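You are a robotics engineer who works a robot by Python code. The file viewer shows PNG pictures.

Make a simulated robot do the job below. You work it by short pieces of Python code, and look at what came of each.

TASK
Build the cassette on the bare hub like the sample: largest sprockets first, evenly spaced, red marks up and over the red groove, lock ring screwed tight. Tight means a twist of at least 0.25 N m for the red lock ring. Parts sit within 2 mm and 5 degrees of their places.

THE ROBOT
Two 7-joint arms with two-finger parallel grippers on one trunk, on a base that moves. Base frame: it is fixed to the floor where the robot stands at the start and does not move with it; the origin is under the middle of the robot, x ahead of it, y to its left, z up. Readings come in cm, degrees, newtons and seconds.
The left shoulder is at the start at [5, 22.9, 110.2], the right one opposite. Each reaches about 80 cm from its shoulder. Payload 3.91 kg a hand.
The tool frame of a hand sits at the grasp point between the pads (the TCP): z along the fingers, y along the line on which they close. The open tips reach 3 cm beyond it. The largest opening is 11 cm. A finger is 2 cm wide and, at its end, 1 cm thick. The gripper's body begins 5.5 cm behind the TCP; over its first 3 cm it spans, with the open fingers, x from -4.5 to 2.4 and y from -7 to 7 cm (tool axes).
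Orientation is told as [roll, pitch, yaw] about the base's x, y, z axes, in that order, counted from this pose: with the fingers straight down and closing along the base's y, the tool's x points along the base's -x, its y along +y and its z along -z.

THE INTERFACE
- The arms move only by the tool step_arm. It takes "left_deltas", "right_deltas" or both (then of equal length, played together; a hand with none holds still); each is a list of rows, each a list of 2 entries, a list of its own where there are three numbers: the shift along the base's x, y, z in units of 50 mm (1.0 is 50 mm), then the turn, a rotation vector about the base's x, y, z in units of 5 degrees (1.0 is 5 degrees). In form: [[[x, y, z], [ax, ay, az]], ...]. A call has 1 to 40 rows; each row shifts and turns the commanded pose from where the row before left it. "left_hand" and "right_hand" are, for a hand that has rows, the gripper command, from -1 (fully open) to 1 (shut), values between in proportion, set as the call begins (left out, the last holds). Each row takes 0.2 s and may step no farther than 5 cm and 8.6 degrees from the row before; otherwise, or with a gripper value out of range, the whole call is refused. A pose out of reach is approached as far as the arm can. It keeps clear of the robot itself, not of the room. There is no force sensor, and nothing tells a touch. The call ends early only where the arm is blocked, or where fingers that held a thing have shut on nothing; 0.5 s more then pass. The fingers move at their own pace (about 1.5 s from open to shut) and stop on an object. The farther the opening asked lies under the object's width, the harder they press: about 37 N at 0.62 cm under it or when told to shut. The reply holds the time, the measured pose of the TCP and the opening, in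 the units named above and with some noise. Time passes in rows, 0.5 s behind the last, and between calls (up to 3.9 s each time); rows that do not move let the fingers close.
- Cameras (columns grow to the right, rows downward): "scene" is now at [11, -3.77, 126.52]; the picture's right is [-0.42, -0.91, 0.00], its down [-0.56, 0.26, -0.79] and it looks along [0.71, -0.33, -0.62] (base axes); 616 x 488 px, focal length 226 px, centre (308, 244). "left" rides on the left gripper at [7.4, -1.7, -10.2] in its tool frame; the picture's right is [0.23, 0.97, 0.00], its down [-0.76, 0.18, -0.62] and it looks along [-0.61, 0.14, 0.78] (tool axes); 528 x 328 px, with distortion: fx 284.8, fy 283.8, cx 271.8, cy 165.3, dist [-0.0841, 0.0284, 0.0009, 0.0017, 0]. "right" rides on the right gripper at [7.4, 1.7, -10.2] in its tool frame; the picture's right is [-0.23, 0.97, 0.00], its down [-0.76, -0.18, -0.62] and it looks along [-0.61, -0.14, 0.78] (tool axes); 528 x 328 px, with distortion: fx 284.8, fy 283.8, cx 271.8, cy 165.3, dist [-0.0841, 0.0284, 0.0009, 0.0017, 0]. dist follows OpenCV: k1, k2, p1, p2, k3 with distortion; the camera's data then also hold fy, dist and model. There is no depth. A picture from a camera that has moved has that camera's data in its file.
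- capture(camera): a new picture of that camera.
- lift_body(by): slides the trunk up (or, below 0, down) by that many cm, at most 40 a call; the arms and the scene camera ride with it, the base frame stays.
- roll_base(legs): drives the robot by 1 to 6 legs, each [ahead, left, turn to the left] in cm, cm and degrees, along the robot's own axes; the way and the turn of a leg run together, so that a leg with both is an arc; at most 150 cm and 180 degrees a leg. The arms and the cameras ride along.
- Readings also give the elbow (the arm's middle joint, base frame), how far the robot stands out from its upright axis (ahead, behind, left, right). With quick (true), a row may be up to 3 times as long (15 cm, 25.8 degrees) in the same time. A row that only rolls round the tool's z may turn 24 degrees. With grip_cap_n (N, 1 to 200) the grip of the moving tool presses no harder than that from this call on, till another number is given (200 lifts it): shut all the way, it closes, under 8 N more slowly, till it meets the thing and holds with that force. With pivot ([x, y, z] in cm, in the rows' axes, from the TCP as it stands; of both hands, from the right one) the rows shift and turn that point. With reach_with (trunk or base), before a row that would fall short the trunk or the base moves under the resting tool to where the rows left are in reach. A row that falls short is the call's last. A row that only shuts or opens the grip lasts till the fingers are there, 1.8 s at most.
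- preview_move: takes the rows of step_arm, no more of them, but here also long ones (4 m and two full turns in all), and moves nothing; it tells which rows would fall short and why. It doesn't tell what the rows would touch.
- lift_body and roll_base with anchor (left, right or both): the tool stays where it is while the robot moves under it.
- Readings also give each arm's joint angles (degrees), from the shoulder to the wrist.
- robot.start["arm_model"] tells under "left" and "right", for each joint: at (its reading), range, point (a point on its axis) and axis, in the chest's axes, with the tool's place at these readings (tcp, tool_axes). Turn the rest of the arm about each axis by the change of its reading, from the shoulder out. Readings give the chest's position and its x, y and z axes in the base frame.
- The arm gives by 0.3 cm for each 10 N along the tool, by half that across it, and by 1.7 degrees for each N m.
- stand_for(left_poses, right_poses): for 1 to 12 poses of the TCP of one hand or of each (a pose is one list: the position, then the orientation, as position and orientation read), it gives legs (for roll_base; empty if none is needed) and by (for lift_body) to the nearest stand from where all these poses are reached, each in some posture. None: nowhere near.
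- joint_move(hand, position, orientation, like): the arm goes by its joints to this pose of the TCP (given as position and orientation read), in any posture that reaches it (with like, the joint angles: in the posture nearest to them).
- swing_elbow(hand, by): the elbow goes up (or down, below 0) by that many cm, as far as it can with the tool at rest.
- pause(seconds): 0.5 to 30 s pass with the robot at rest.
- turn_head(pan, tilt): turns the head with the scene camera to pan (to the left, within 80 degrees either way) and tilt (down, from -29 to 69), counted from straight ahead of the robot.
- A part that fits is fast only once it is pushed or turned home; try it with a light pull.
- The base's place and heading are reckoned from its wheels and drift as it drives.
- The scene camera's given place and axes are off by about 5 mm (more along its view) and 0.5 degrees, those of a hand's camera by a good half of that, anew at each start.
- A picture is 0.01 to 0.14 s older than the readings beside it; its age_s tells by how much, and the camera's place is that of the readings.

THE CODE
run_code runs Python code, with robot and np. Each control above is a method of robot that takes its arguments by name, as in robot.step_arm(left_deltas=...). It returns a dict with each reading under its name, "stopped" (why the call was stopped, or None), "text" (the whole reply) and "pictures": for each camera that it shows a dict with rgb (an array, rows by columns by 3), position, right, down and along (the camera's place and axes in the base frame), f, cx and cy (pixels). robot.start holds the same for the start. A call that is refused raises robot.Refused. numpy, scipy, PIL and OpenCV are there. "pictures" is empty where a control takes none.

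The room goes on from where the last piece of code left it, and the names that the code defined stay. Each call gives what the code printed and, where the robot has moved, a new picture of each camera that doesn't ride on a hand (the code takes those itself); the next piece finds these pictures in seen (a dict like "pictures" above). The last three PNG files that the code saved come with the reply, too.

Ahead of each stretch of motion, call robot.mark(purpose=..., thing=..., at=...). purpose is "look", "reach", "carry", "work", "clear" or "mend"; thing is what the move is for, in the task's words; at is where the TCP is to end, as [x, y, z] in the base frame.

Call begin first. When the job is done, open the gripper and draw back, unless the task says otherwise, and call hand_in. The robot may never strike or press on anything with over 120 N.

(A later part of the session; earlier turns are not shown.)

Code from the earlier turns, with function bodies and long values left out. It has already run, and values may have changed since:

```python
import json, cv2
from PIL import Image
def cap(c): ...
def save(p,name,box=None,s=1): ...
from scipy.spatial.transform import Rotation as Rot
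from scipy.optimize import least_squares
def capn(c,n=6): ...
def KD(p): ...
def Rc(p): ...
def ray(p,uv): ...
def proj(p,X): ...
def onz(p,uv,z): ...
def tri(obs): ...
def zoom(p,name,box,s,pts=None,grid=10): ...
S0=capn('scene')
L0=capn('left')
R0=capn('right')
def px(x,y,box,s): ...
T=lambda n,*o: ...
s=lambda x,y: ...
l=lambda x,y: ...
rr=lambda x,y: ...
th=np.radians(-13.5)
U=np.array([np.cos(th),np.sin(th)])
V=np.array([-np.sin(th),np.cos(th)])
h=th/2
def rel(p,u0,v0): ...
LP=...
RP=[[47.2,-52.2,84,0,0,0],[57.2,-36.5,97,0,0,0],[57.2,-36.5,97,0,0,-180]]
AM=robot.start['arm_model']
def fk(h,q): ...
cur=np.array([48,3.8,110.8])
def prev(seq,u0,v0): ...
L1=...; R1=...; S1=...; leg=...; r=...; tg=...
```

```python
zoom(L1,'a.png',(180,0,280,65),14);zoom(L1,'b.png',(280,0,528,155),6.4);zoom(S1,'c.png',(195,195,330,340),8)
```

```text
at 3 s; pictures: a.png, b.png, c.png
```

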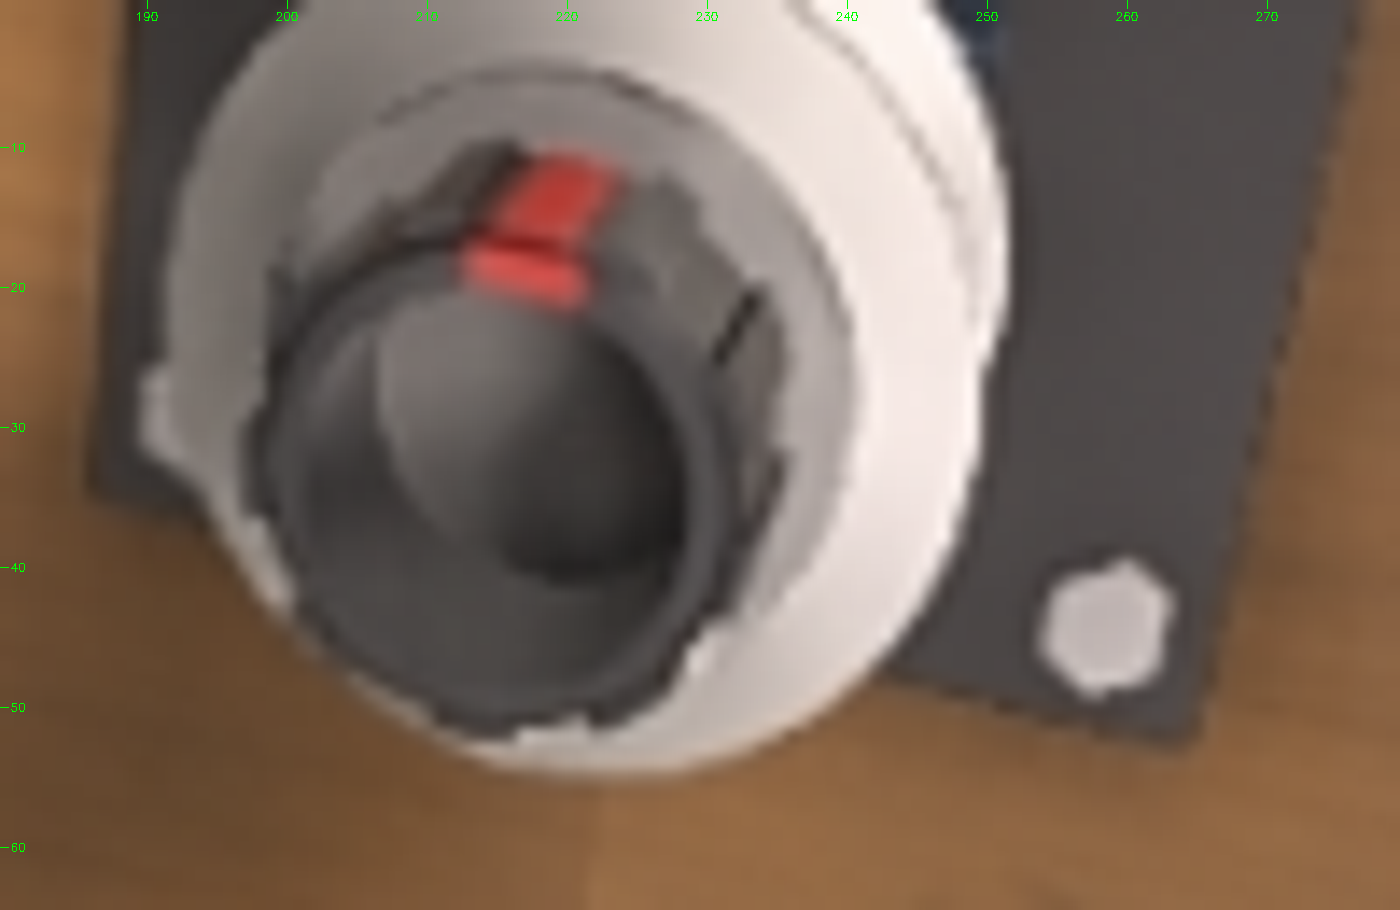

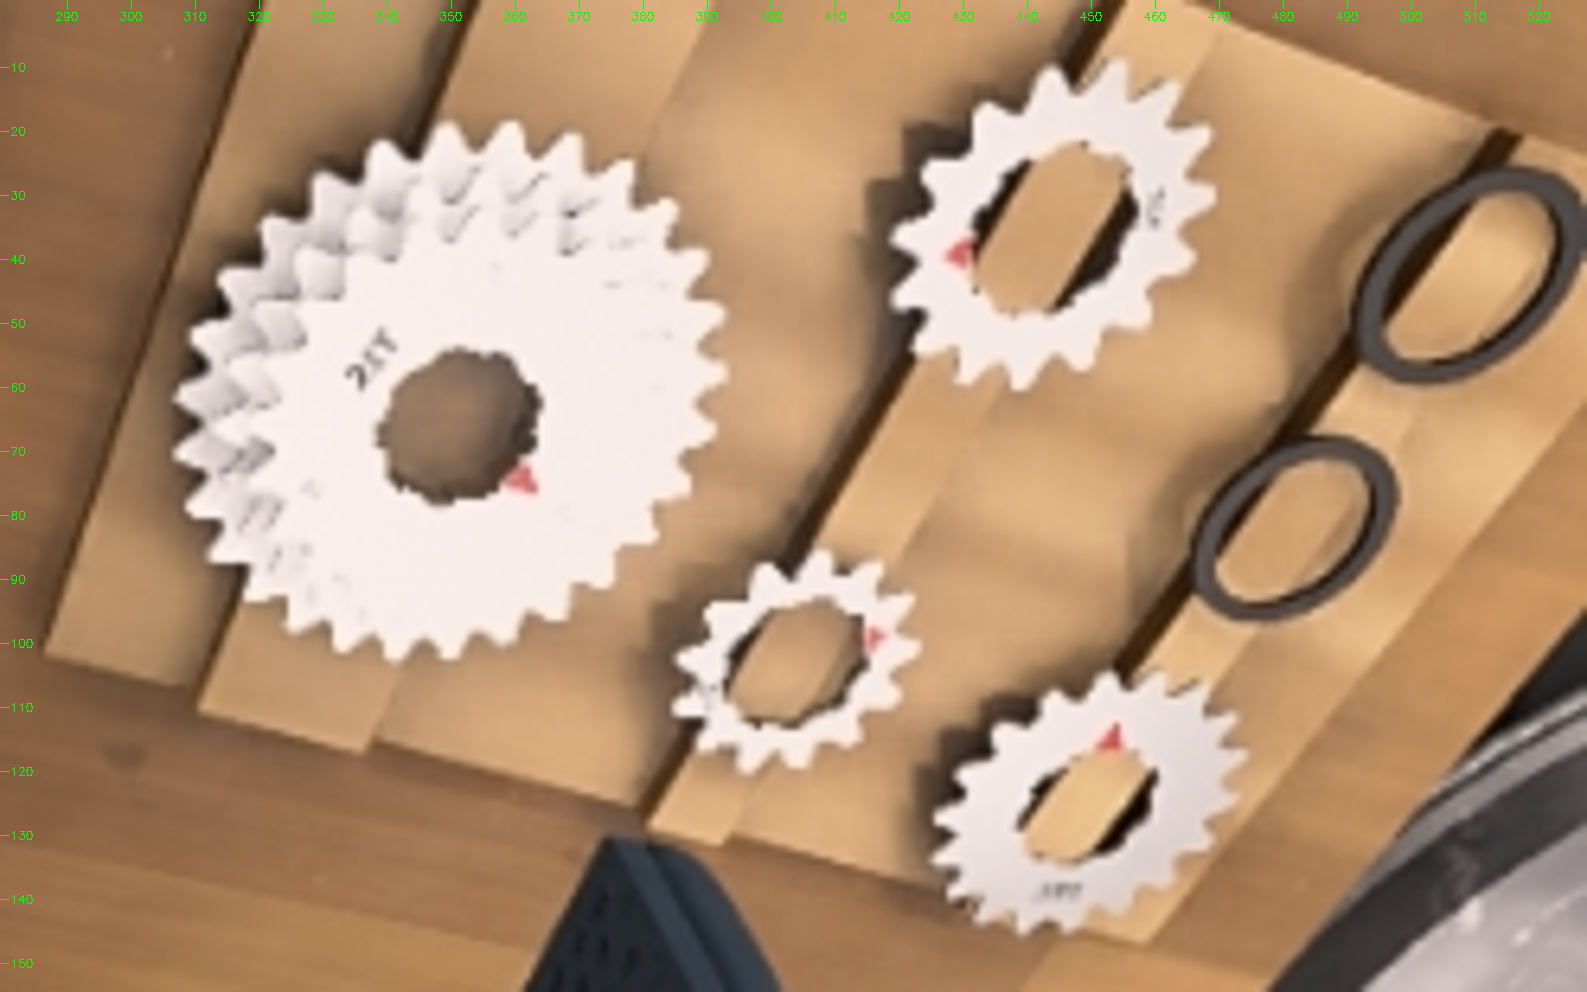

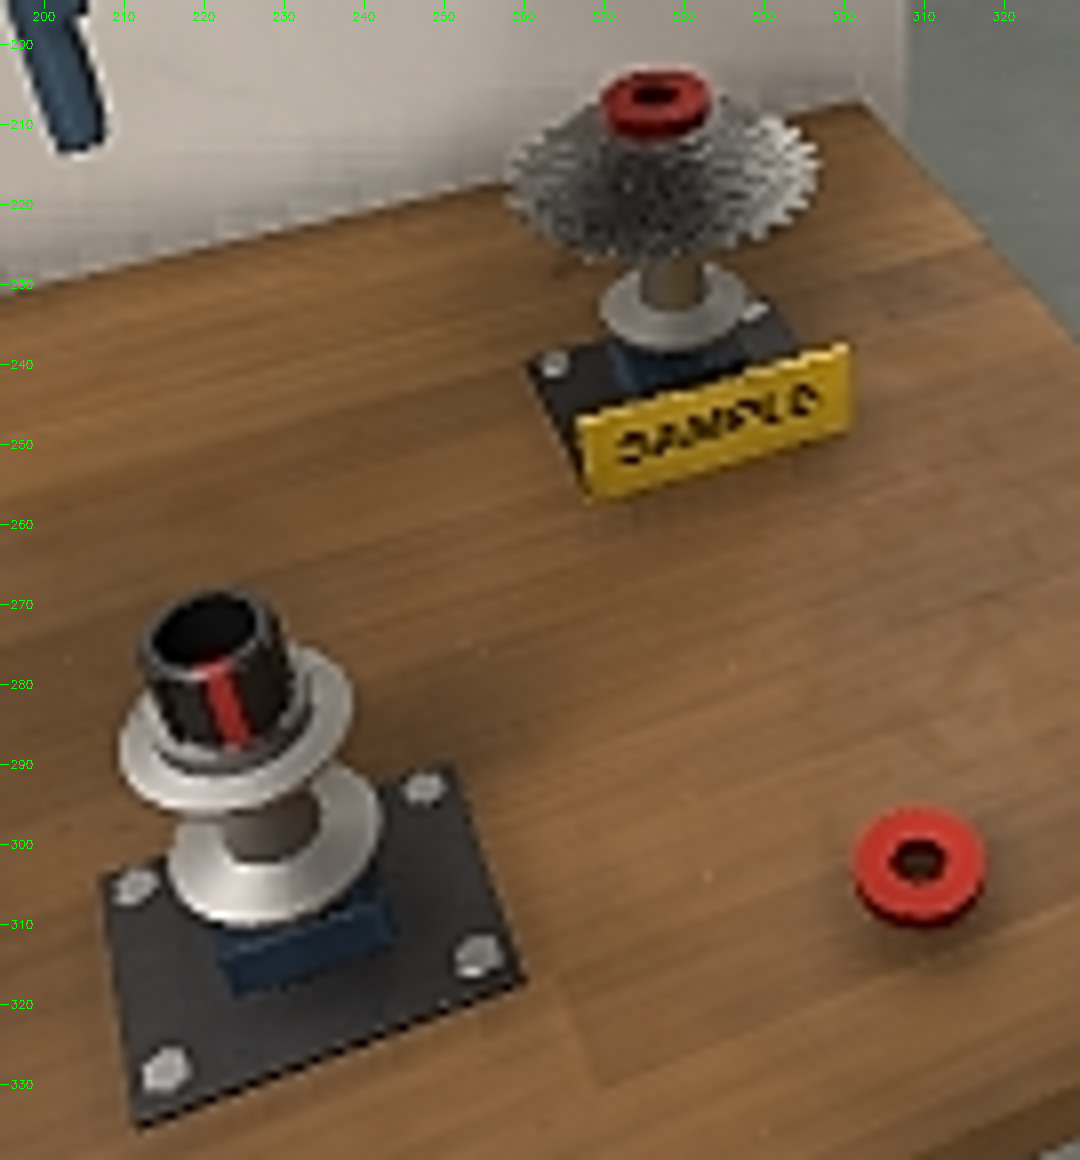

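```python
def top(p,c,z,half,name=None,n=900,circ=(),angs=(),gam=None,ret=False):
    # top view: image up = +x, image left = +y
    g=np.linspace(half,-half,n)
    X,Y=np.meshgrid(c[0]+g,c[1]+g,indexing='ij')
    uv=proj(p,np.c_[X.ravel(),Y.ravel(),np.full(X.size,z)]).astype(np.float32)
    im=cv2.remap(np.asarray(p['rgb'],np.float32),uv[:,0].reshape(n,n),uv[:,1].reshape(n,n),cv2.INTER_CUBIC)
    im=np.clip(im,0,255)
    if gam: im=255*(im/255)**gam
    im=np.ascontiguousarray(im.astype(np.uint8)); k=(n-1)/2/half; o=(n-1)/2
    for r_ in circ:
        for a in np.arange(0,360,4):
            cv2.circle(im,(int(round(o-k*r_*np.sin(np.radians(a)))),int(round(o-k*r_*np.cos(np.radians(a))))),1,(0,255,0),-1)
    for a in angs:
        cv2.line(im,(int(o),int(o)),(int(o-k*half*np.sin(np.radians(a))),int(o-k*half*np.cos(np.radians(a)))),(0,200,255),1)
    cv2.circle(im,(int(o),int(o)),2,(0,255,0),-1)
    if name: Image.fromarray(im).save(name)
    return im
bb=(280,0,528,155); l1=lambda x,y:(L1,px(x,y,bb,6.4))
T('cluster mark',l(481,535),l1(521,482))
T('cluster c',l(422,490),l1(461,428))
T('18 mark',l(1004,785),l1(1110,740))
T('18 c',l(1004,826),l1(1088,805))
T('small mark',l(793,686),l1(875,637))
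T('spA',l(1086,664),l1(1294,528))
T('spB',l(1151,517),l1(1470,275))
T('board FR',l(230,582),l1(45,652))
T('board FL',l(1112,928),l1(1146,943))
T('strip FR',l(331,645),l1(198,710))
T('bolt',l(17,307),(L1,px(1105,627,(180,0),14)),(S1,px(134,886,(195,195),8)))
T('hub top',(L1,px(492,487,(180,0),14)),(S1,px(205,628,(195,195),8)))
T('hub red top',(L1,px(525,275,(180,0),14)),(S1,px(210,667,(195,195),8)))
top(L1,(63.2,-20.4),83,7,'a.png',circ=(1.7,4.4,5,5.8),gam=2.5)
top(L1,(57.2,-36.5),93.8,3,'b.png',circ=(1.4,1.75),angs=(166.3,),gam=0.7)
top(L1,(64,-12),83,17,'c.png',n=1200)
```

```text
cluster mark [ 65.468 -19.792  82.519] [array([0.1, 0.3]), array([-0.1, -0.4])]
cluster c [ 64.221 -21.333  82.623] [array([0.1, 0.4]), array([-0.1, -0.5])]
18 mark [72.38  -3.289 81.426] [array([0. , 0.3]), array([-0.1, -0.3])]
18 c [74.264 -3.15  81.413] [array([0. , 0.4]), array([-0.1, -0.4])]
small mark [ 69.435 -10.438  81.892] [array([0. , 0.2]), array([-0. , -0.2])]
spA [66.709 -1.022 81.502] [array([0. , 0.4]), array([-0.1, -0.4])]
spB [60.957  0.312 81.562] [array([0. , 0.4]), array([-0. , -0.4])]
board FR [ 70.63  -30.005  80.249] [array([0.1, 0.4]), array([-0.1, -0.4])]
board FL [79.529  1.212 80.127] [array([0. , 0.2]), array([-0.1, -0.3])]
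strip FR [ 71.711 -26.296  81.27 ] [array([0.1, 0.3]), array([-0.1, -0.3])]
bolt [ 61.885 -33.904  80.693] [array([-1.2,  0.8]), array([1.1, 0.6]), array([0.6, 0.7])]
hub top [ 57.361 -37.366  93.448] [array([ 0.8, -0.1]), array([ 0.3, -0.2])]
hub red top [ 56.069 -36.982  93.356] [array([ 1.1, -0.1]), array([ 0.5, -0.3])]
at 3 s; pictures: a.png, b.png, c.png
```

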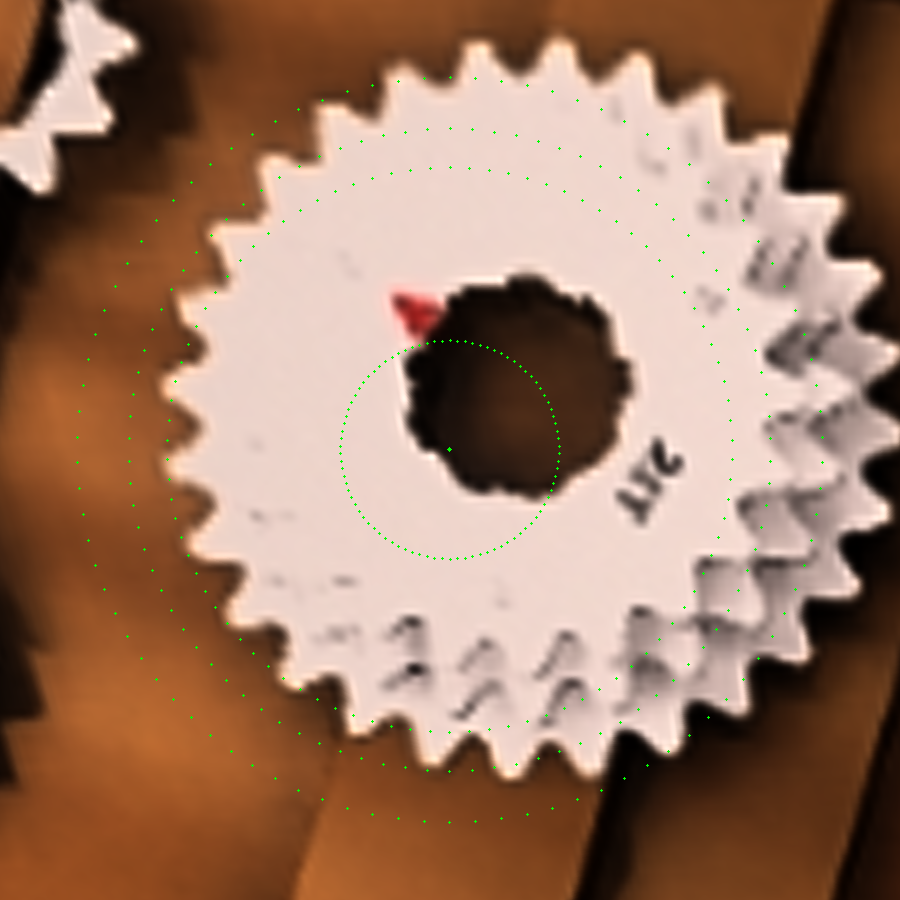

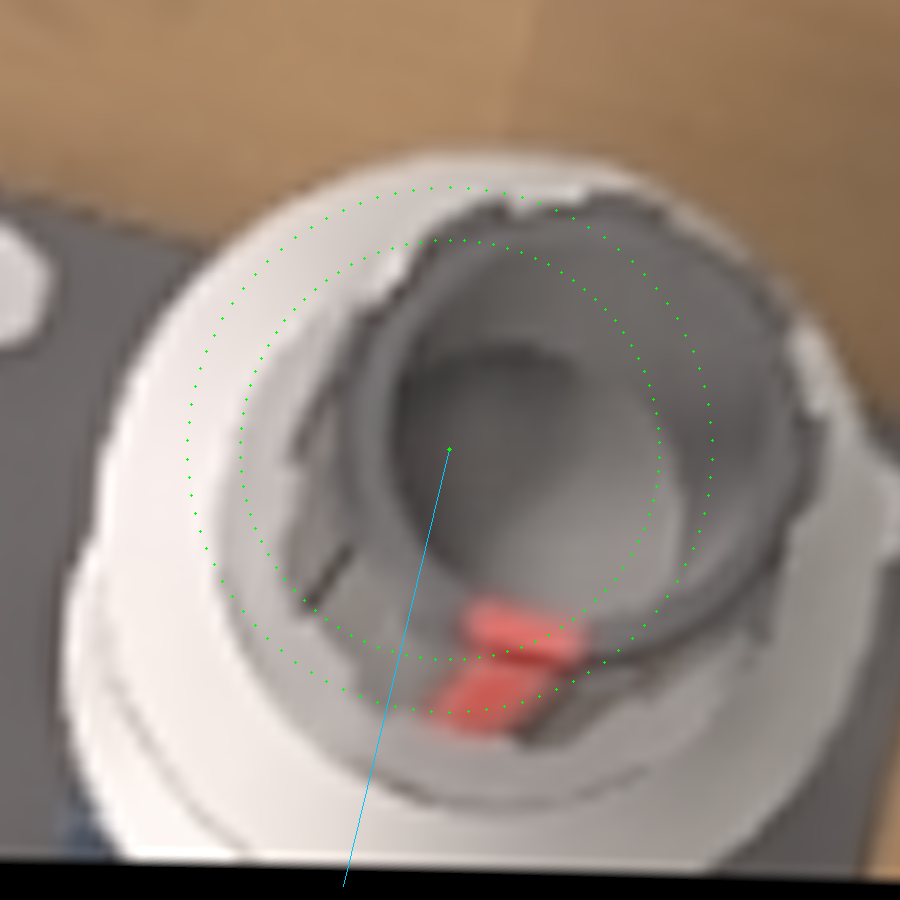

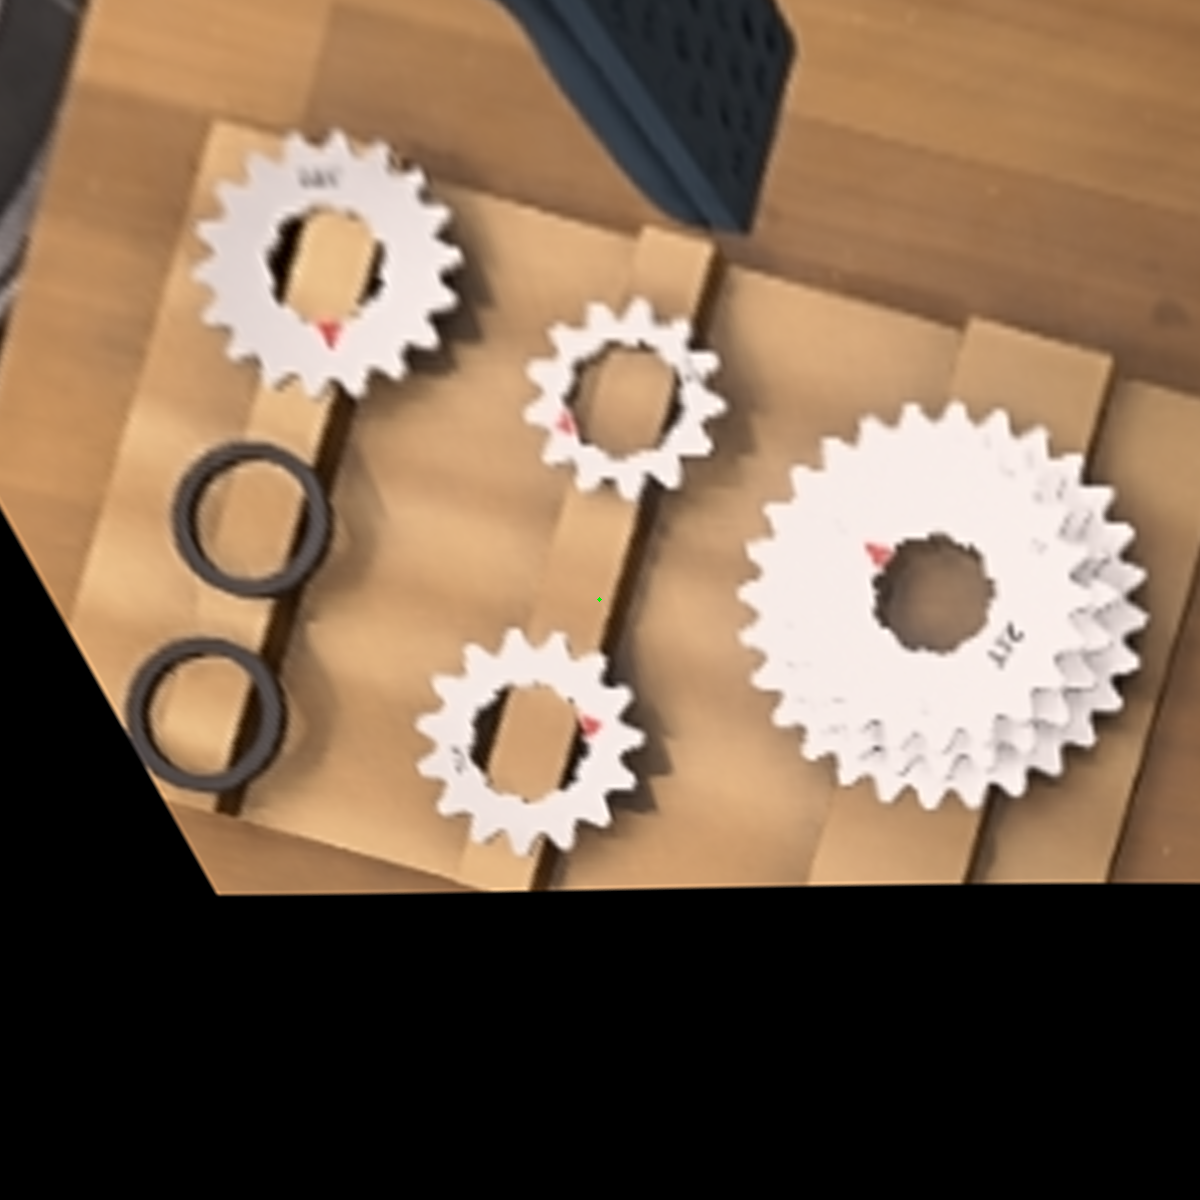

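```python
R00=np.diag([-1.,1,-1])
def Rtool(rpy): return Rot.from_euler('xyz',rpy,degrees=True).as_matrix()@R00
def rpy(R): return Rot.from_matrix(R@R00.T).as_euler('xyz',degrees=True)
def mount(sg):
    a=np.radians(13.13);t=np.arcsin(0.6243)
    rad=np.array([np.cos(a),-sg*np.sin(a),0]); z=np.array([0,0,1.])
    al=-rad*np.sin(t)+z*np.cos(t); dn=-rad*np.cos(t)-z*np.sin(t); rt=np.cross(dn,al)
    return np.array([rt,dn,al]).T, np.array([7.40,-sg*1.73,-10.22])
MN={'left':mount(1),'right':mount(-1)}
def toolpose(p,h):
    Rm,tm=MN[h]; R=Rc(p)@Rm.T; return p['position']-R@tm,R
for p,h in ((L0,'left'),(R0,'right'),(L1,'left'),(R1,'right')):
    t,R=toolpose(p,h);print(t,rpy(R))
LOG=[]
def now(h):
    return toolpose(cap(h),h)
def path_rows(p0,R0_,wps,v=3.5,w=7.5,nmin=2):
    # wps: list of (pos,rotvec-from-start in deg); smooth path through them, eased at both ends
    from scipy.interpolate import PchipInterpolator
    P=np.array([np.r_[p0,0,0,0]]+[np.r_[a,b] for a,b in wps])
    d=np.diff(P,axis=0); seg=np.maximum(np.maximum(np.linalg.norm(d[:,:3],axis=1)/v,np.linalg.norm(d[:,3:],axis=1)/w),1e-3)
    s_=np.r_[0,np.cumsum(seg)]; f=PchipInterpolator(s_,P)
    n=max(nmin,int(np.ceil(s_[-1]+1.0)))
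    while True:
        wt=np.minimum(1,np.minimum(np.arange(n)+.8,n-1-np.arange(n)+.8)/2); u=np.r_[0,np.cumsum(wt)]/wt.sum()*s_[-1]
        Q=f(u); rows=[]
        for i in range(n):
            dr=(Rot.from_rotvec(np.radians(Q[i+1,3:]))*Rot.from_rotvec(np.radians(Q[i,3:])).inv()).as_rotvec(degrees=True)
            rows.append([[float(x) for x in (Q[i+1,:3]-Q[i,:3])/5],[float(x) for x in dr/5]])
        if max(np.linalg.norm(r_[0]) for r_ in rows)<0.98 and max(np.linalg.norm(r_[1]) for r_ in rows)<1.69: return rows
        n+=1
def grip_val(wd): return float(np.clip(1-2*wd/11,-1,1))
def go(h,wps,grip=None,v=3.5,w=7.5,nmin=2,preview=False,extra=0,**kw):
    # wps: list of (x,y,z,dyaw from the present yaw)
    p0,R_=now(h)
    rows=path_rows(p0,R_,[(q[:3],(0,0,q[3]) if len(q)==4 else q[3:]) for q in wps],v,w,nmin)+[[[0,0,0],[0,0,0]]]*extra
    if preview: return len(rows),robot.preview_move(**{h+'_deltas':rows})['text']
    a={h+'_deltas':rows}; a.update(kw)
    if grip is not None: a[h+'_hand']=grip_val(grip)
    return rep(robot.step_arm(**a),h)
def rep(r,h):
    t,R=now(h); LOG.append((h,r[h+'_position'],r[h+'_orientation'],t,R))
    print('stopped',r['stopped'],'| read',r[h+'_position'],r[h+'_orientation'],'w',r[h+'_grip_width'],'| cam',t,rpy(R),'| q',r[h+'_joint angles'],'chest',r['chest position'],'t',r['clock'])
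    return r
robot.mark(purpose='reach',thing='largest sprockets (cluster)',at=[64.0,-21.4,85.8])
w_=[(64.0,-21.4,94,65.7)]
print(go('left',w_,preview=True))
r=go('left',w_); print(r['pictures'].keys())
L2=capn('left'); zoom(L2,'l.png',(0,0,528,328),3,grid=20)
```

```text
[ 47.975   3.817 110.829] [0.047 0.017 0.065]
[ 28.032 -30.858 111.841] [ 0.056 -0.019 -0.064]
[ 58.431 -32.115 110.931] [ -0.099  -0.033 -13.662]
[ 30.694 -61.144 111.917] [ -0.014   0.027 -13.865]
(10, 'every row is in reach')
stopped None | read [63.92, -21.38, 93.85] [0.0, 0.0, 52.1] w 10.99 | cam [ 64.016 -21.327  93.966] [ 0.074  0.205 51.947] | q [97.7, 34.3, -96.3, 88.6, -83.5, 88.2, -60.3] chest [10.78, -24.5, 110.27] t 5.1
dict_keys([])
at 5 s; pictures: scene, l.png
```

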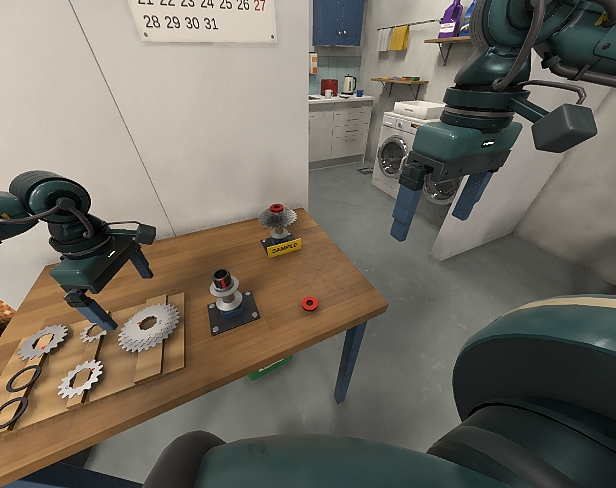

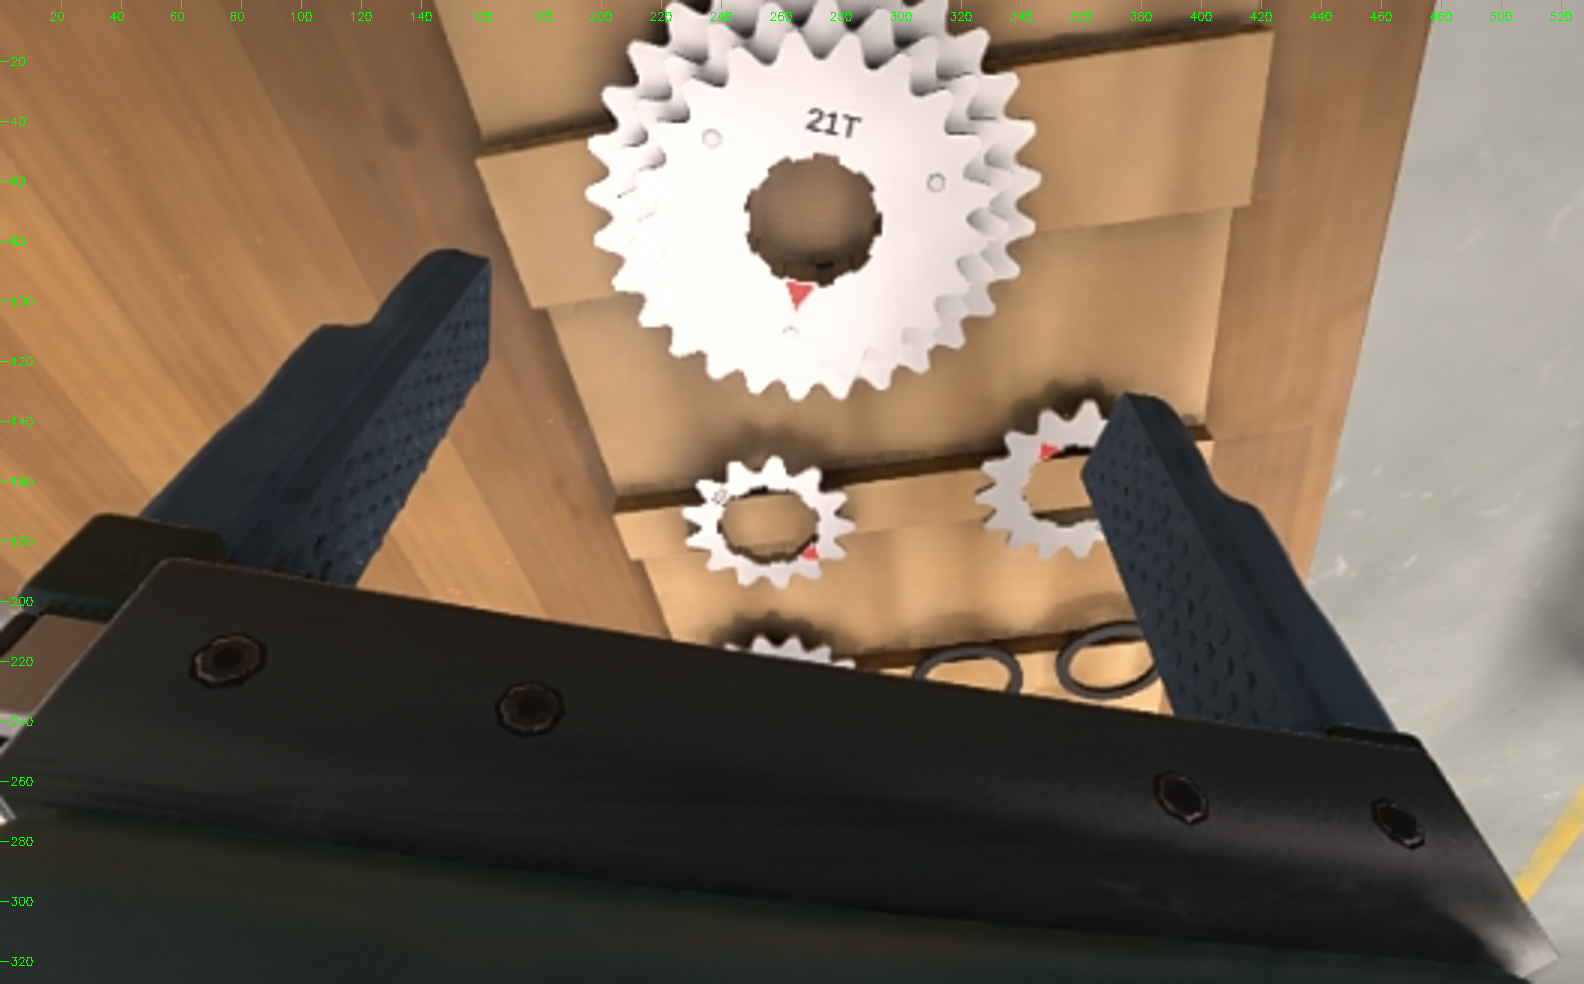

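```python
l2=lambda x,y:(L2,px(x,y,(0,0),3))
def redc(p,uv,rad=8):
    u0,v0=int(round(uv[0])),int(round(uv[1])); im=p['rgb']
    ys,xs=np.mgrid[max(0,v0-rad):v0+rad+1,max(0,u0-rad):u0+rad+1]; c=im[ys,xs]
    m=(c[...,0]-c[...,1])-1.0*np.maximum(c[...,1]-c[...,2],0); m=np.clip(m-0.35*m.max(),0,None)
    return np.array([(m*xs).sum(),(m*ys).sum()])/m.sum()
RC=lambda o:(o[0],redc(*o))
T('cluster mark',RC(l1(521,482)),RC(l2(800,293)))
T('small mark',RC(l1(875,637)),RC(l2(810,552)))
T('15 mark',RC(l1(960,254)),RC(l2(1049,451)))
T('cluster c',l1(461,428),l2(813,221))
T('strip FR',l1(198,710),l2(475,158))
T('strip FL',l1(364,754),l2(533,309))
T('strip2 FR',l1(647,829),l2(614,515))
T('strip2 FL',l1(722,847),l2(631,560))
top(L2,(64,-21.4),82.9,6.5,'a.png',n=1100,circ=(1.75,4.45,5.05),angs=(52,142,-38),gam=3)
zoom(L2,'b.png',(220,140,400,240),8)
```

```text
cluster mark [ 65.125 -19.972  83.765] [array([1.1, 0.8]), array([ 0.2, -2.4])]
small mark [ 68.832 -11.267  83.499] [array([0.1, 0.6]), array([ 0.6, -0.7])]
15 mark [ 60.656 -11.346  82.518] [array([0.7, 0.9]), array([ 0.5, -1.5])]
cluster c [ 64.125 -21.338  83.242] [array([1. , 0.4]), array([-0.3, -2. ])]
strip FR [ 73.925 -25.631  77.061] [array([ 0.3, -0.3]), array([-0.7, -0.1])]
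strip FL [ 69.149 -23.779  88.416] [array([0.4, 0.8]), array([ 0.9, -1.8])]
strip2 FR [ 73.485 -15.697  84.073] [array([-0. ,  0.1]), array([ 0.1, -0.1])]
strip2 FL [ 74.427 -13.421  83.424] [array([-0. ,  0.2]), array([ 0.3, -0.2])]
at 5 s; pictures: a.png, b.png
```

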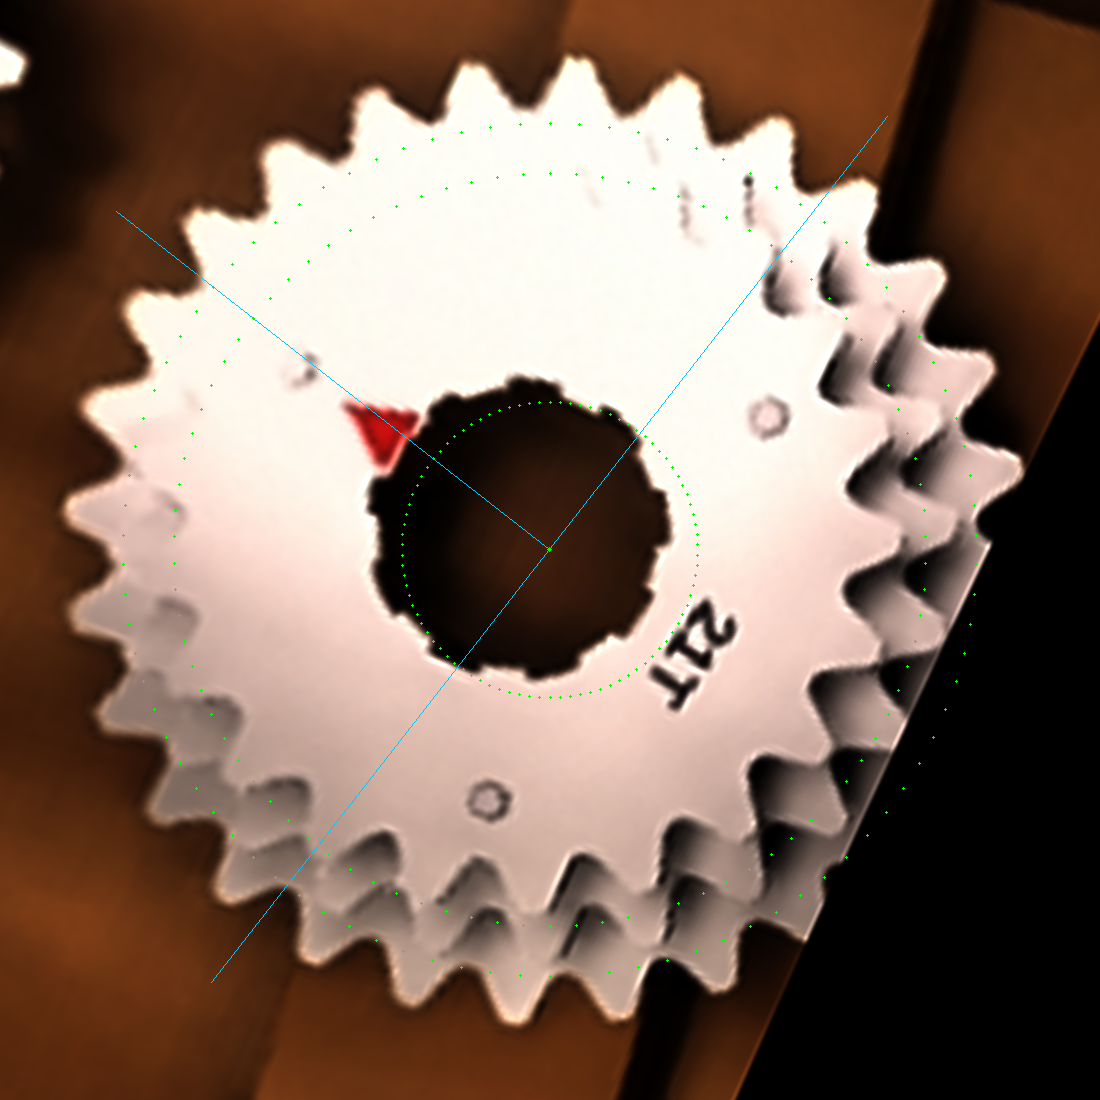

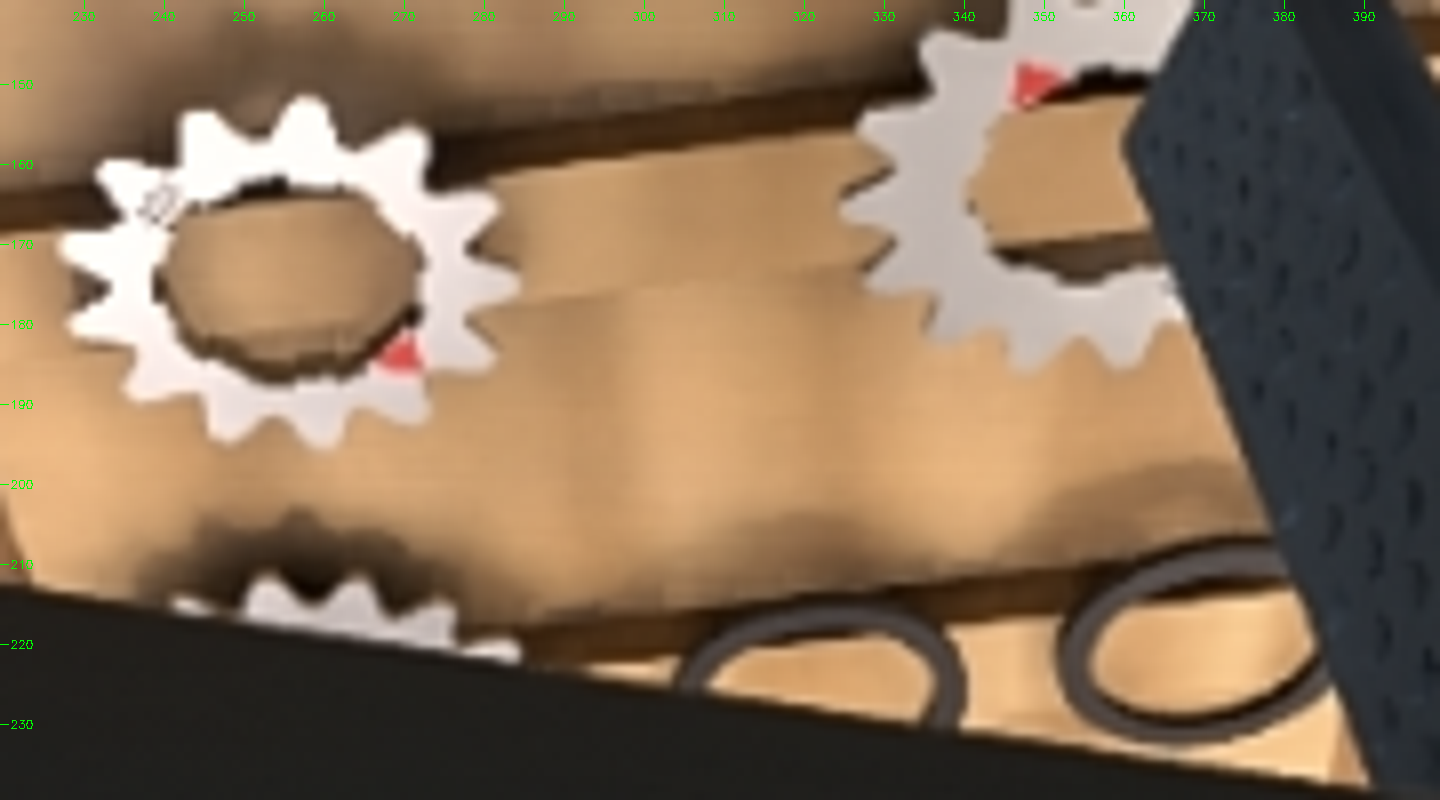

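```python
CAL={'left':np.zeros(6),'right':np.zeros(6)}
def camT(p,h,c=None):
    # camera in tool frame
    c=CAL[h] if c is None else c
    Rm,tm=MN[h]; R=Rm@Rot.from_rotvec(np.radians(c[3:])).as_matrix()
    q=dict(p); q['position']=tm+c[:3]; q['right'],q['down'],q['along']=R.T; return q
def camW(p,h,c=None):
    t,R=toolpose(p,h); q=camT(p,h,c); q['position']=t+R@q['position']
    for k in ('right','down','along'): q[k]=R@q[k]
    return q
q=camT(L2,'left')
print(proj(q,[[1,-5.5,3],[-1,-5.5,3],[1,5.5,3],[-1,5.5,3]]))
def ony(q,uv,y):
    d=ray(q,uv);return q['position']+d*((y-q['position'][1])/d[:,1])[:,None]
print(ony(q,[(162.7,85.5),(162.7,119)],-5.5),ony(q,[(374.7,130.3),(359.7,157.5)],5.5))
q=camT(R1,'right')
print(ony(q,[px(483,371,(0,0),3),px(531,461,(0,0),3)],-5.5),ony(q,[px(1155,226,(0,0),3),px(1155,337,(0,0),3)],5.5))
q=camT(L2,'left')
pts=np.vstack([proj(q,[[x,y,z] for z in np.linspace(-1,3,21)]) for x in(-1,1) for y in (-5.5,5.5)]+[proj(q,[[x,y,3] for x in np.linspace(-1,1,11)]) for y in (-5.5,5.5)])
zoom(L1,'a.png',(90,70,200,190),9,pts);zoom(L1,'b.png',(340,115,450,235),9,pts)
```

```text
[[167.318  82.931]
 [166.829 117.841]
 [375.088 126.656]
 [360.038 155.397]]
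[[ 1.186 -5.5    2.255]
 [-0.652 -5.5    2.274]] [[ 0.855  5.5    2.853]
 [-1.096  5.5    2.919]]
[[ 1.599 -5.5    2.388]
 [-0.367 -5.5    2.382]] [[1.878 5.5   1.805]
 [0.022 5.5   1.785]]
at 5 s; pictures: a.png, b.png
```

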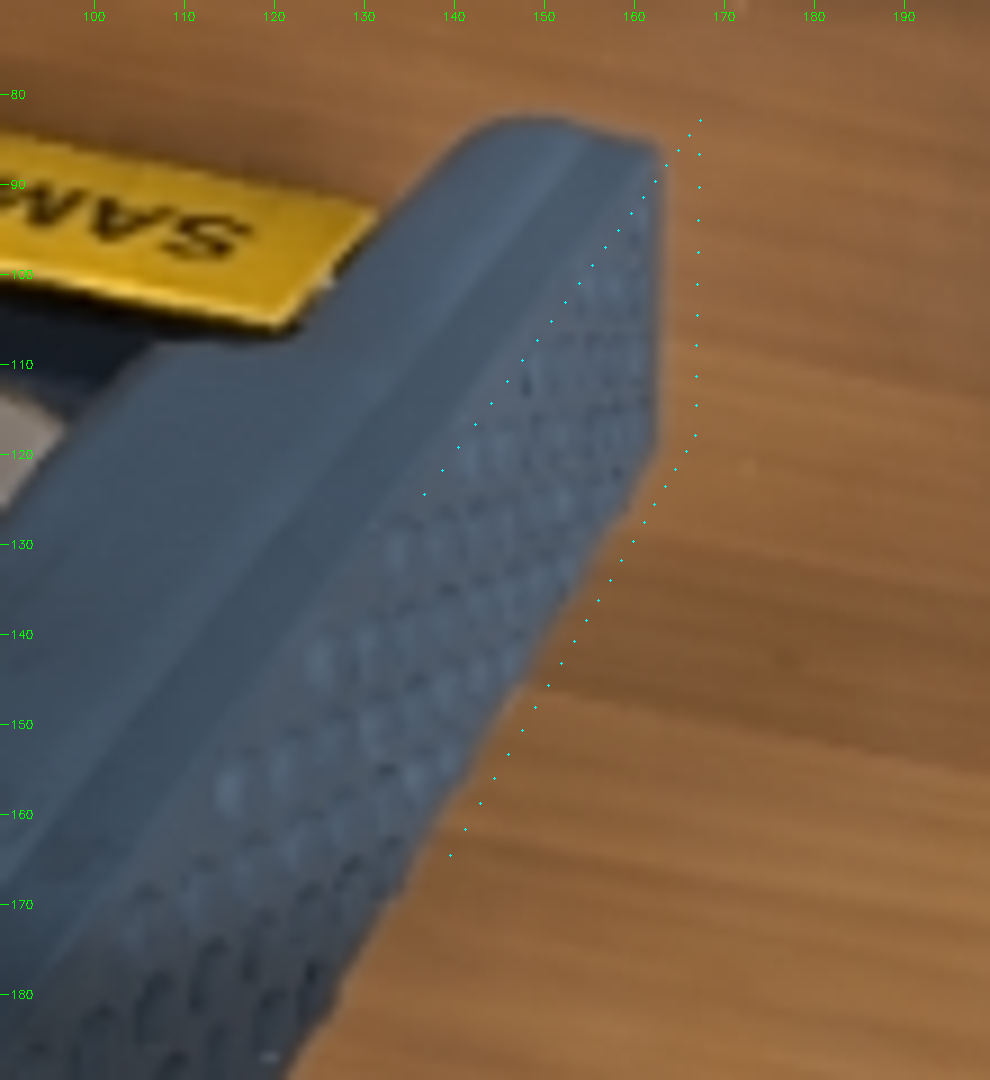

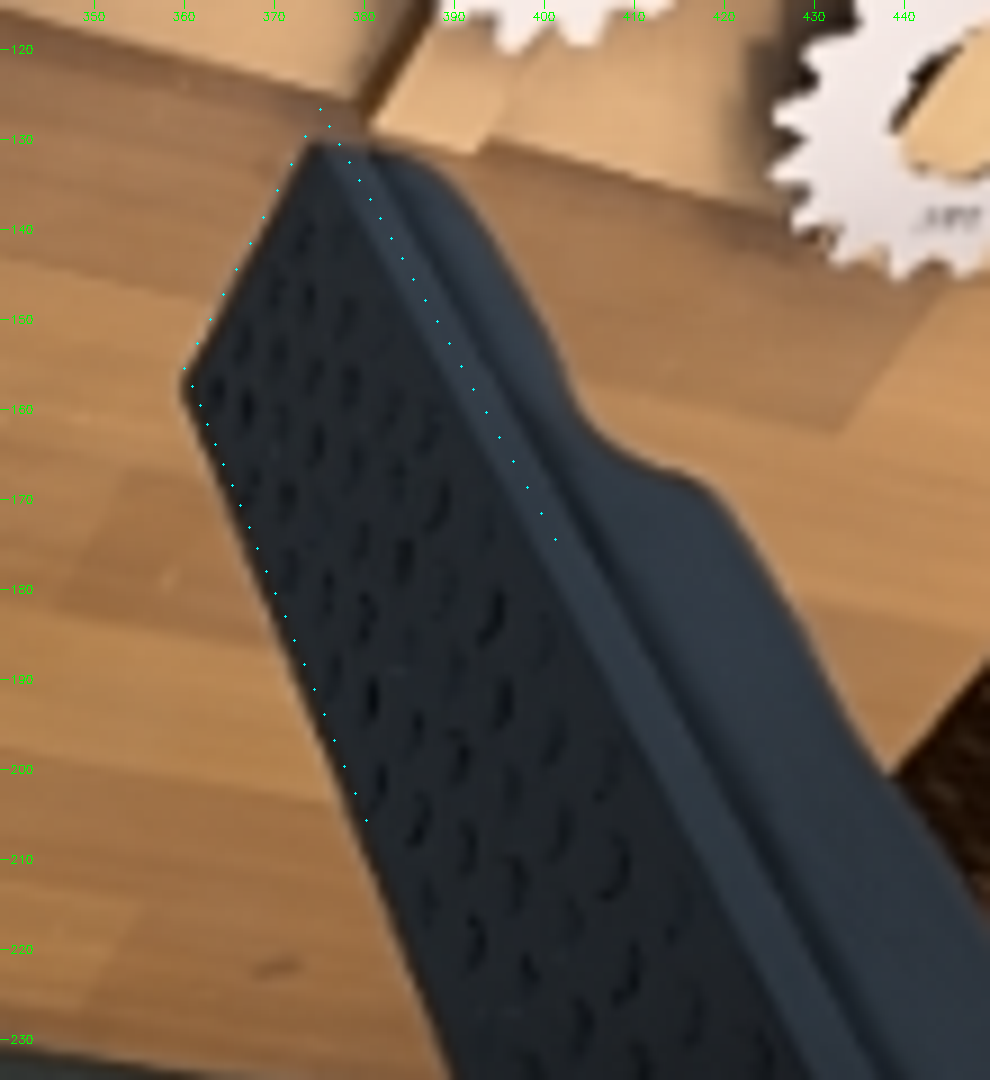

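```python
from scipy.ndimage import map_coordinates, gaussian_filter1d
def Rp(N): return 1.27/2/np.sin(np.pi/N)
def gear_local(N,P):
    R_=Rp(N)*P['s']; pts=[];tan=[]
    for dr in (-0.17,-0.05,0.07):
        hw=P['tw']-P['tk']*dr
        pts+= [(R_+dr,-hw),(R_+dr,hw)]; tan+=[(1,P['tk']),(-1,P['tk'])]
    pts.append((R_+P['ta'],0));tan.append((0,1))
    z=np.array([complex(*a) for a in pts]);t=np.array([complex(*a) for a in tan]);t/=abs(t)
    e=np.exp(2j*np.pi*np.arange(N)/N)[:,None]
    return (e*z).ravel(),(e*t).ravel()
def place(z,t,x,y,zz,a,tx=0,ty=0,dz=0):
    e=np.exp(1j*np.radians(a));z=z*e;t=t*e
    X=np.c_[z.real,z.imag,np.full(len(z),dz)];T_=np.c_[t.real,t.imag,np.zeros(len(z))]
    if tx or ty:
        M=Rot.from_rotvec(np.radians([tx,ty,0])).as_matrix();X=X@M.T;T_=T_@M.T
    return X+[x,y,zz],T_
def circ_local(r,n=60,inner=False,a0=0,a1=360):
    e=np.exp(1j*np.radians(np.linspace(a0,a1,n,endpoint=False)));return r*e,(-1j if inner else 1j)*e
def gearF(N,k,zk=None,ak=None): return lambda P: place(*gear_local(N,P),P[k+'x'],P[k+'y'],P[zk or k+'z'],P[ak or k+'a'])
def circF(k,zk,rk,inner=False,n=60,a0=0,a1=360): return lambda P: place(*circ_local(P[rk],n,inner,a0,a1),P[k+'x'],P[k+'y'],P[zk],0)
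def fingerF(wd):
    def f(P):
        X=[];T_=[]
        for sg in(-1,1):
            y=sg*(wd/2+P['fo'])
            for x in np.linspace(-.8,.8,14): X.append((x,y,3));T_.append((sg,0,0))
            for z in np.linspace(-1.0,2.7,24): X.append((-P['fw'],y,z));T_.append((0,0,sg))
            for dy in (0.1,0.15,0.2,0.25): X.append((P['fw'],y+sg*dy,3));T_.append((0,1,0))
        return np.array(X),np.array(T_,float)
    return f
def calv(P,h): return np.array([P[h[0]+'c%d'%i] for i in range(6)])
def gmask(p,h,wd,fing=True):
    m=np.zeros((328,528),np.uint8);q=camT(p,h)
    poly=[(0,172),(55,183),(480,243),(527,300),(527,327),(0,327)] if h=='left' else [(0,265),(40,245),(500,176),(527,170),(527,327),(0,327)]
    cv2.fillPoly(m,[np.array(poly)],1)
    if fing:
      for sg in(-1,1):
        for (xw,th_,z0,z1) in ((1.0,1.05,-5,3),(1.1,1.6,-5,1.0),(1.5,2.0,-6,-3.3)):
            B=[(x,sg*(wd/2+y),z) for x in(-xw,xw) for y in(0,th_) for z in(z0,z1)]
            cv2.fillConvexPoly(m,cv2.convexHull(np.round(proj(q,B)).astype(np.int32)),1)
    return cv2.dilate(m,np.ones((7,7),np.uint8))
class Ob:
    def __init__(s,p,h,F,frame='W',ch=(0,0,1),sign=-1,wd=11,sel=None,bias=None,minc=6,sig=0.25,fing=True,name=''):
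        s.p,s.h,s.F,s.frame,s.sign,s.sel,s.bias,s.minc,s.sig,s.name=p,h,F,frame,sign,sel,bias,minc,sig,name
        s.im=np.asarray(p['rgb'],float)@np.array(ch,float); s.mask=gmask(p,h,wd,fing); s.tp=toolpose(p,h)
        s.K,s.D=KD(p)
    def pj(s,P,X):
        c=calv(P,s.h);Rm,tm=MN[s.h]
        if s.frame=='W': X=(X-s.tp[0])@s.tp[1]
        elif s.frame=='H': X=X@R00
        Xc=(X-tm-c[:3])@(Rm@cv2.Rodrigues(np.radians(c[3:]))[0]);D=s.D;K=s.K
        x=Xc[:,0]/Xc[:,2];y=Xc[:,1]/Xc[:,2];r2=x*x+y*y;k=1+D[0]*r2+D[1]*r2*r2
        return np.c_[K[0,0]*(x*k+2*D[2]*x*y+D[3]*(r2+2*x*x))+K[0,2],K[1,1]*(y*k+D[2]*(r2+2*y*y)+2*D[3]*x*y)+K[1,2]]
    def measure(s,P,rng):
        X,T_=s.F(P);uv=s.pj(P,X);t=s.pj(P,X+.01*T_)-uv;t/=np.linalg.norm(t,axis=1)[:,None]
        n=np.c_[-t[:,1],t[:,0]]
        o=np.arange(-rng-1.5,rng+1.51,.25);Q=uv[:,None]+n[:,None]*o[None,:,None]
        I=map_coordinates(s.im,[Q[...,1],Q[...,0]],order=3,mode='nearest')
        g=gaussian_filter1d(I,2,axis=1,order=1)*4; g=np.abs(g) if s.sign==0 else g*s.sign
        i=np.argmax(g[:,6:-6],1)+6;ar=np.arange(len(i));a,b,c=g[ar,i-1],g[ar,i],g[ar,i+1]
        d=o[i]+.25*np.clip(.5*(a-c)/np.minimum(a-2*b+c,-1e-9),-1,1)
        ok=(b>s.minc)&(b>=a)&(b>=c)&(uv[:,0]>2)&(uv[:,0]<525)&(uv[:,1]>2)&(uv[:,1]<325)
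        ui=np.clip(np.round(uv).astype(int),0,[527,327]);ok&=s.mask[ui[:,1],ui[:,0]]==0
        if s.sel is not None: ok&=s.sel(X,uv,P)
        s.ok=ok;s.n=n[ok];s.m=(uv+n*d[:,None])[ok]
    def res(s,P):
        X,_=s.F(P); return ((s.pj(P,X[s.ok])-s.m)*s.n).sum(1)+(P[s.bias] if s.bias else 0)
def fit(obs,P,free,prior={},rngs=(3,2,1.25),verbose=True):
    for rng in rngs:
        for o in obs:o.measure(P,rng)
        def f(x):
            Q=dict(P);Q.update(zip(free,x))
            return np.concatenate([o.res(Q)/o.sig for o in obs]+[np.repeat([(Q[k]-m)/sd/3 for k,(m,sd) in prior.items() if k in free],9)])
        r=least_squares(f,[P[k] for k in free],loss='cauchy' if rng<2.1 else 'soft_l1',f_scale=1.5,x_scale='jac',max_nfev=25);P.update(zip(free,r.x))
    sd=np.sqrt(np.abs(np.diag(np.linalg.pinv(r.jac.T@r.jac))))
    if verbose:
        print(' '.join('%s=%.3f(%.3f)'%(k,P[k],s_) for k,s_ in zip(free,sd)))
        print(' '.join('%s:n%d/%.2f'%(o.name,o.ok.sum(),1.48*np.median(np.abs(o.res(P))) if o.ok.sum() else 0) for o in obs))
    for h in('left','right'): CAL[h]=calv(P,h)
def show(obs,P,p,name,box=(0,0,528,260),s=3,gam=1):
    im=Image.fromarray((255*(np.clip(p['rgb'],0,255)/255)**gam).astype(np.uint8)).crop(box)
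    im=np.array(im.resize((int(im.width*s),int(im.height*s)),Image.BICUBIC))
    tr=lambda u:(int(round((u[0]-box[0]+.5)*s-.5)),int(round((u[1]-box[1]+.5)*s-.5)))
    for o in obs:
        if o.p is p:
            for u in o.pj(P,o.F(P)[0]):
                if abs(u).max()<2000: cv2.circle(im,tr(u),1,(0,255,0),-1)
            if hasattr(o,'m'):
                for u in o.m: cv2.circle(im,tr(u),1,(0,0,255),-1)
    Image.fromarray(im).save(name)
P=dict(s=1,tw=.28,tk=.6,ta=.2,fo=0,fw=.95,bg=0,bf=0,bs=0)
PR={'s':(1,.03),'fo':(0,.02),'fw':(1,.05),'bg':(0,.2),'bf':(0,.1),'bs':(0,.1)}
for h in 'lr':
    for i in range(6): P[h+'c%d'%i]=0.;PR[h+'c%d'%i]=(0,.3)
LC=['lc%d'%i for i in range(6)];RCk=['rc%d'%i for i in range(6)]
fo=[Ob(p,'left',fingerF(10.99),'T',ch=(1,0.3,-0.3),sign=0,fing=False,bias='bf',name='fing') for p in (L1,L2)]
fit(fo,P,LC+['fw'],PR,rngs=(6,2,1.25))
def init(k,p,uv,z,h='left'):
    X=onz(camW(p,h),uv,z)[0];P[k+'x'],P[k+'y'],P[k+'z']=X;return X
L1c=camW(L1,'left');L2c=camW(L2,'left')
for a,b in [((521,482),(800,293)),((875,637),(810,552)),((960,254),(1049,451))]:
    T('',(L1c,RC(l1(*a))[1]),(L2c,RC(l2(*b))[1]))
show(fo,P,L2,'a.png')
```

```text
lc0=-0.003(0.024) lc1=0.073(0.023) lc2=0.305(0.017) lc3=-0.045(0.119) lc4=0.195(0.081) lc5=-0.068(0.028) fw=0.953(0.003)
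fing:n84/0.13 fing:n82/0.13
 [ 64.985 -19.944  83.783] [array([0.7, 0.5]), array([ 0.1, -1.5])]
 [ 68.805 -11.036  83.115] [array([0. , 0.1]), array([ 0.1, -0.1])]
 [ 60.563 -11.294  82.366] [array([0.4, 0.5]), array([ 0.3, -0.8])]
at 5 s; pictures: a.png
```

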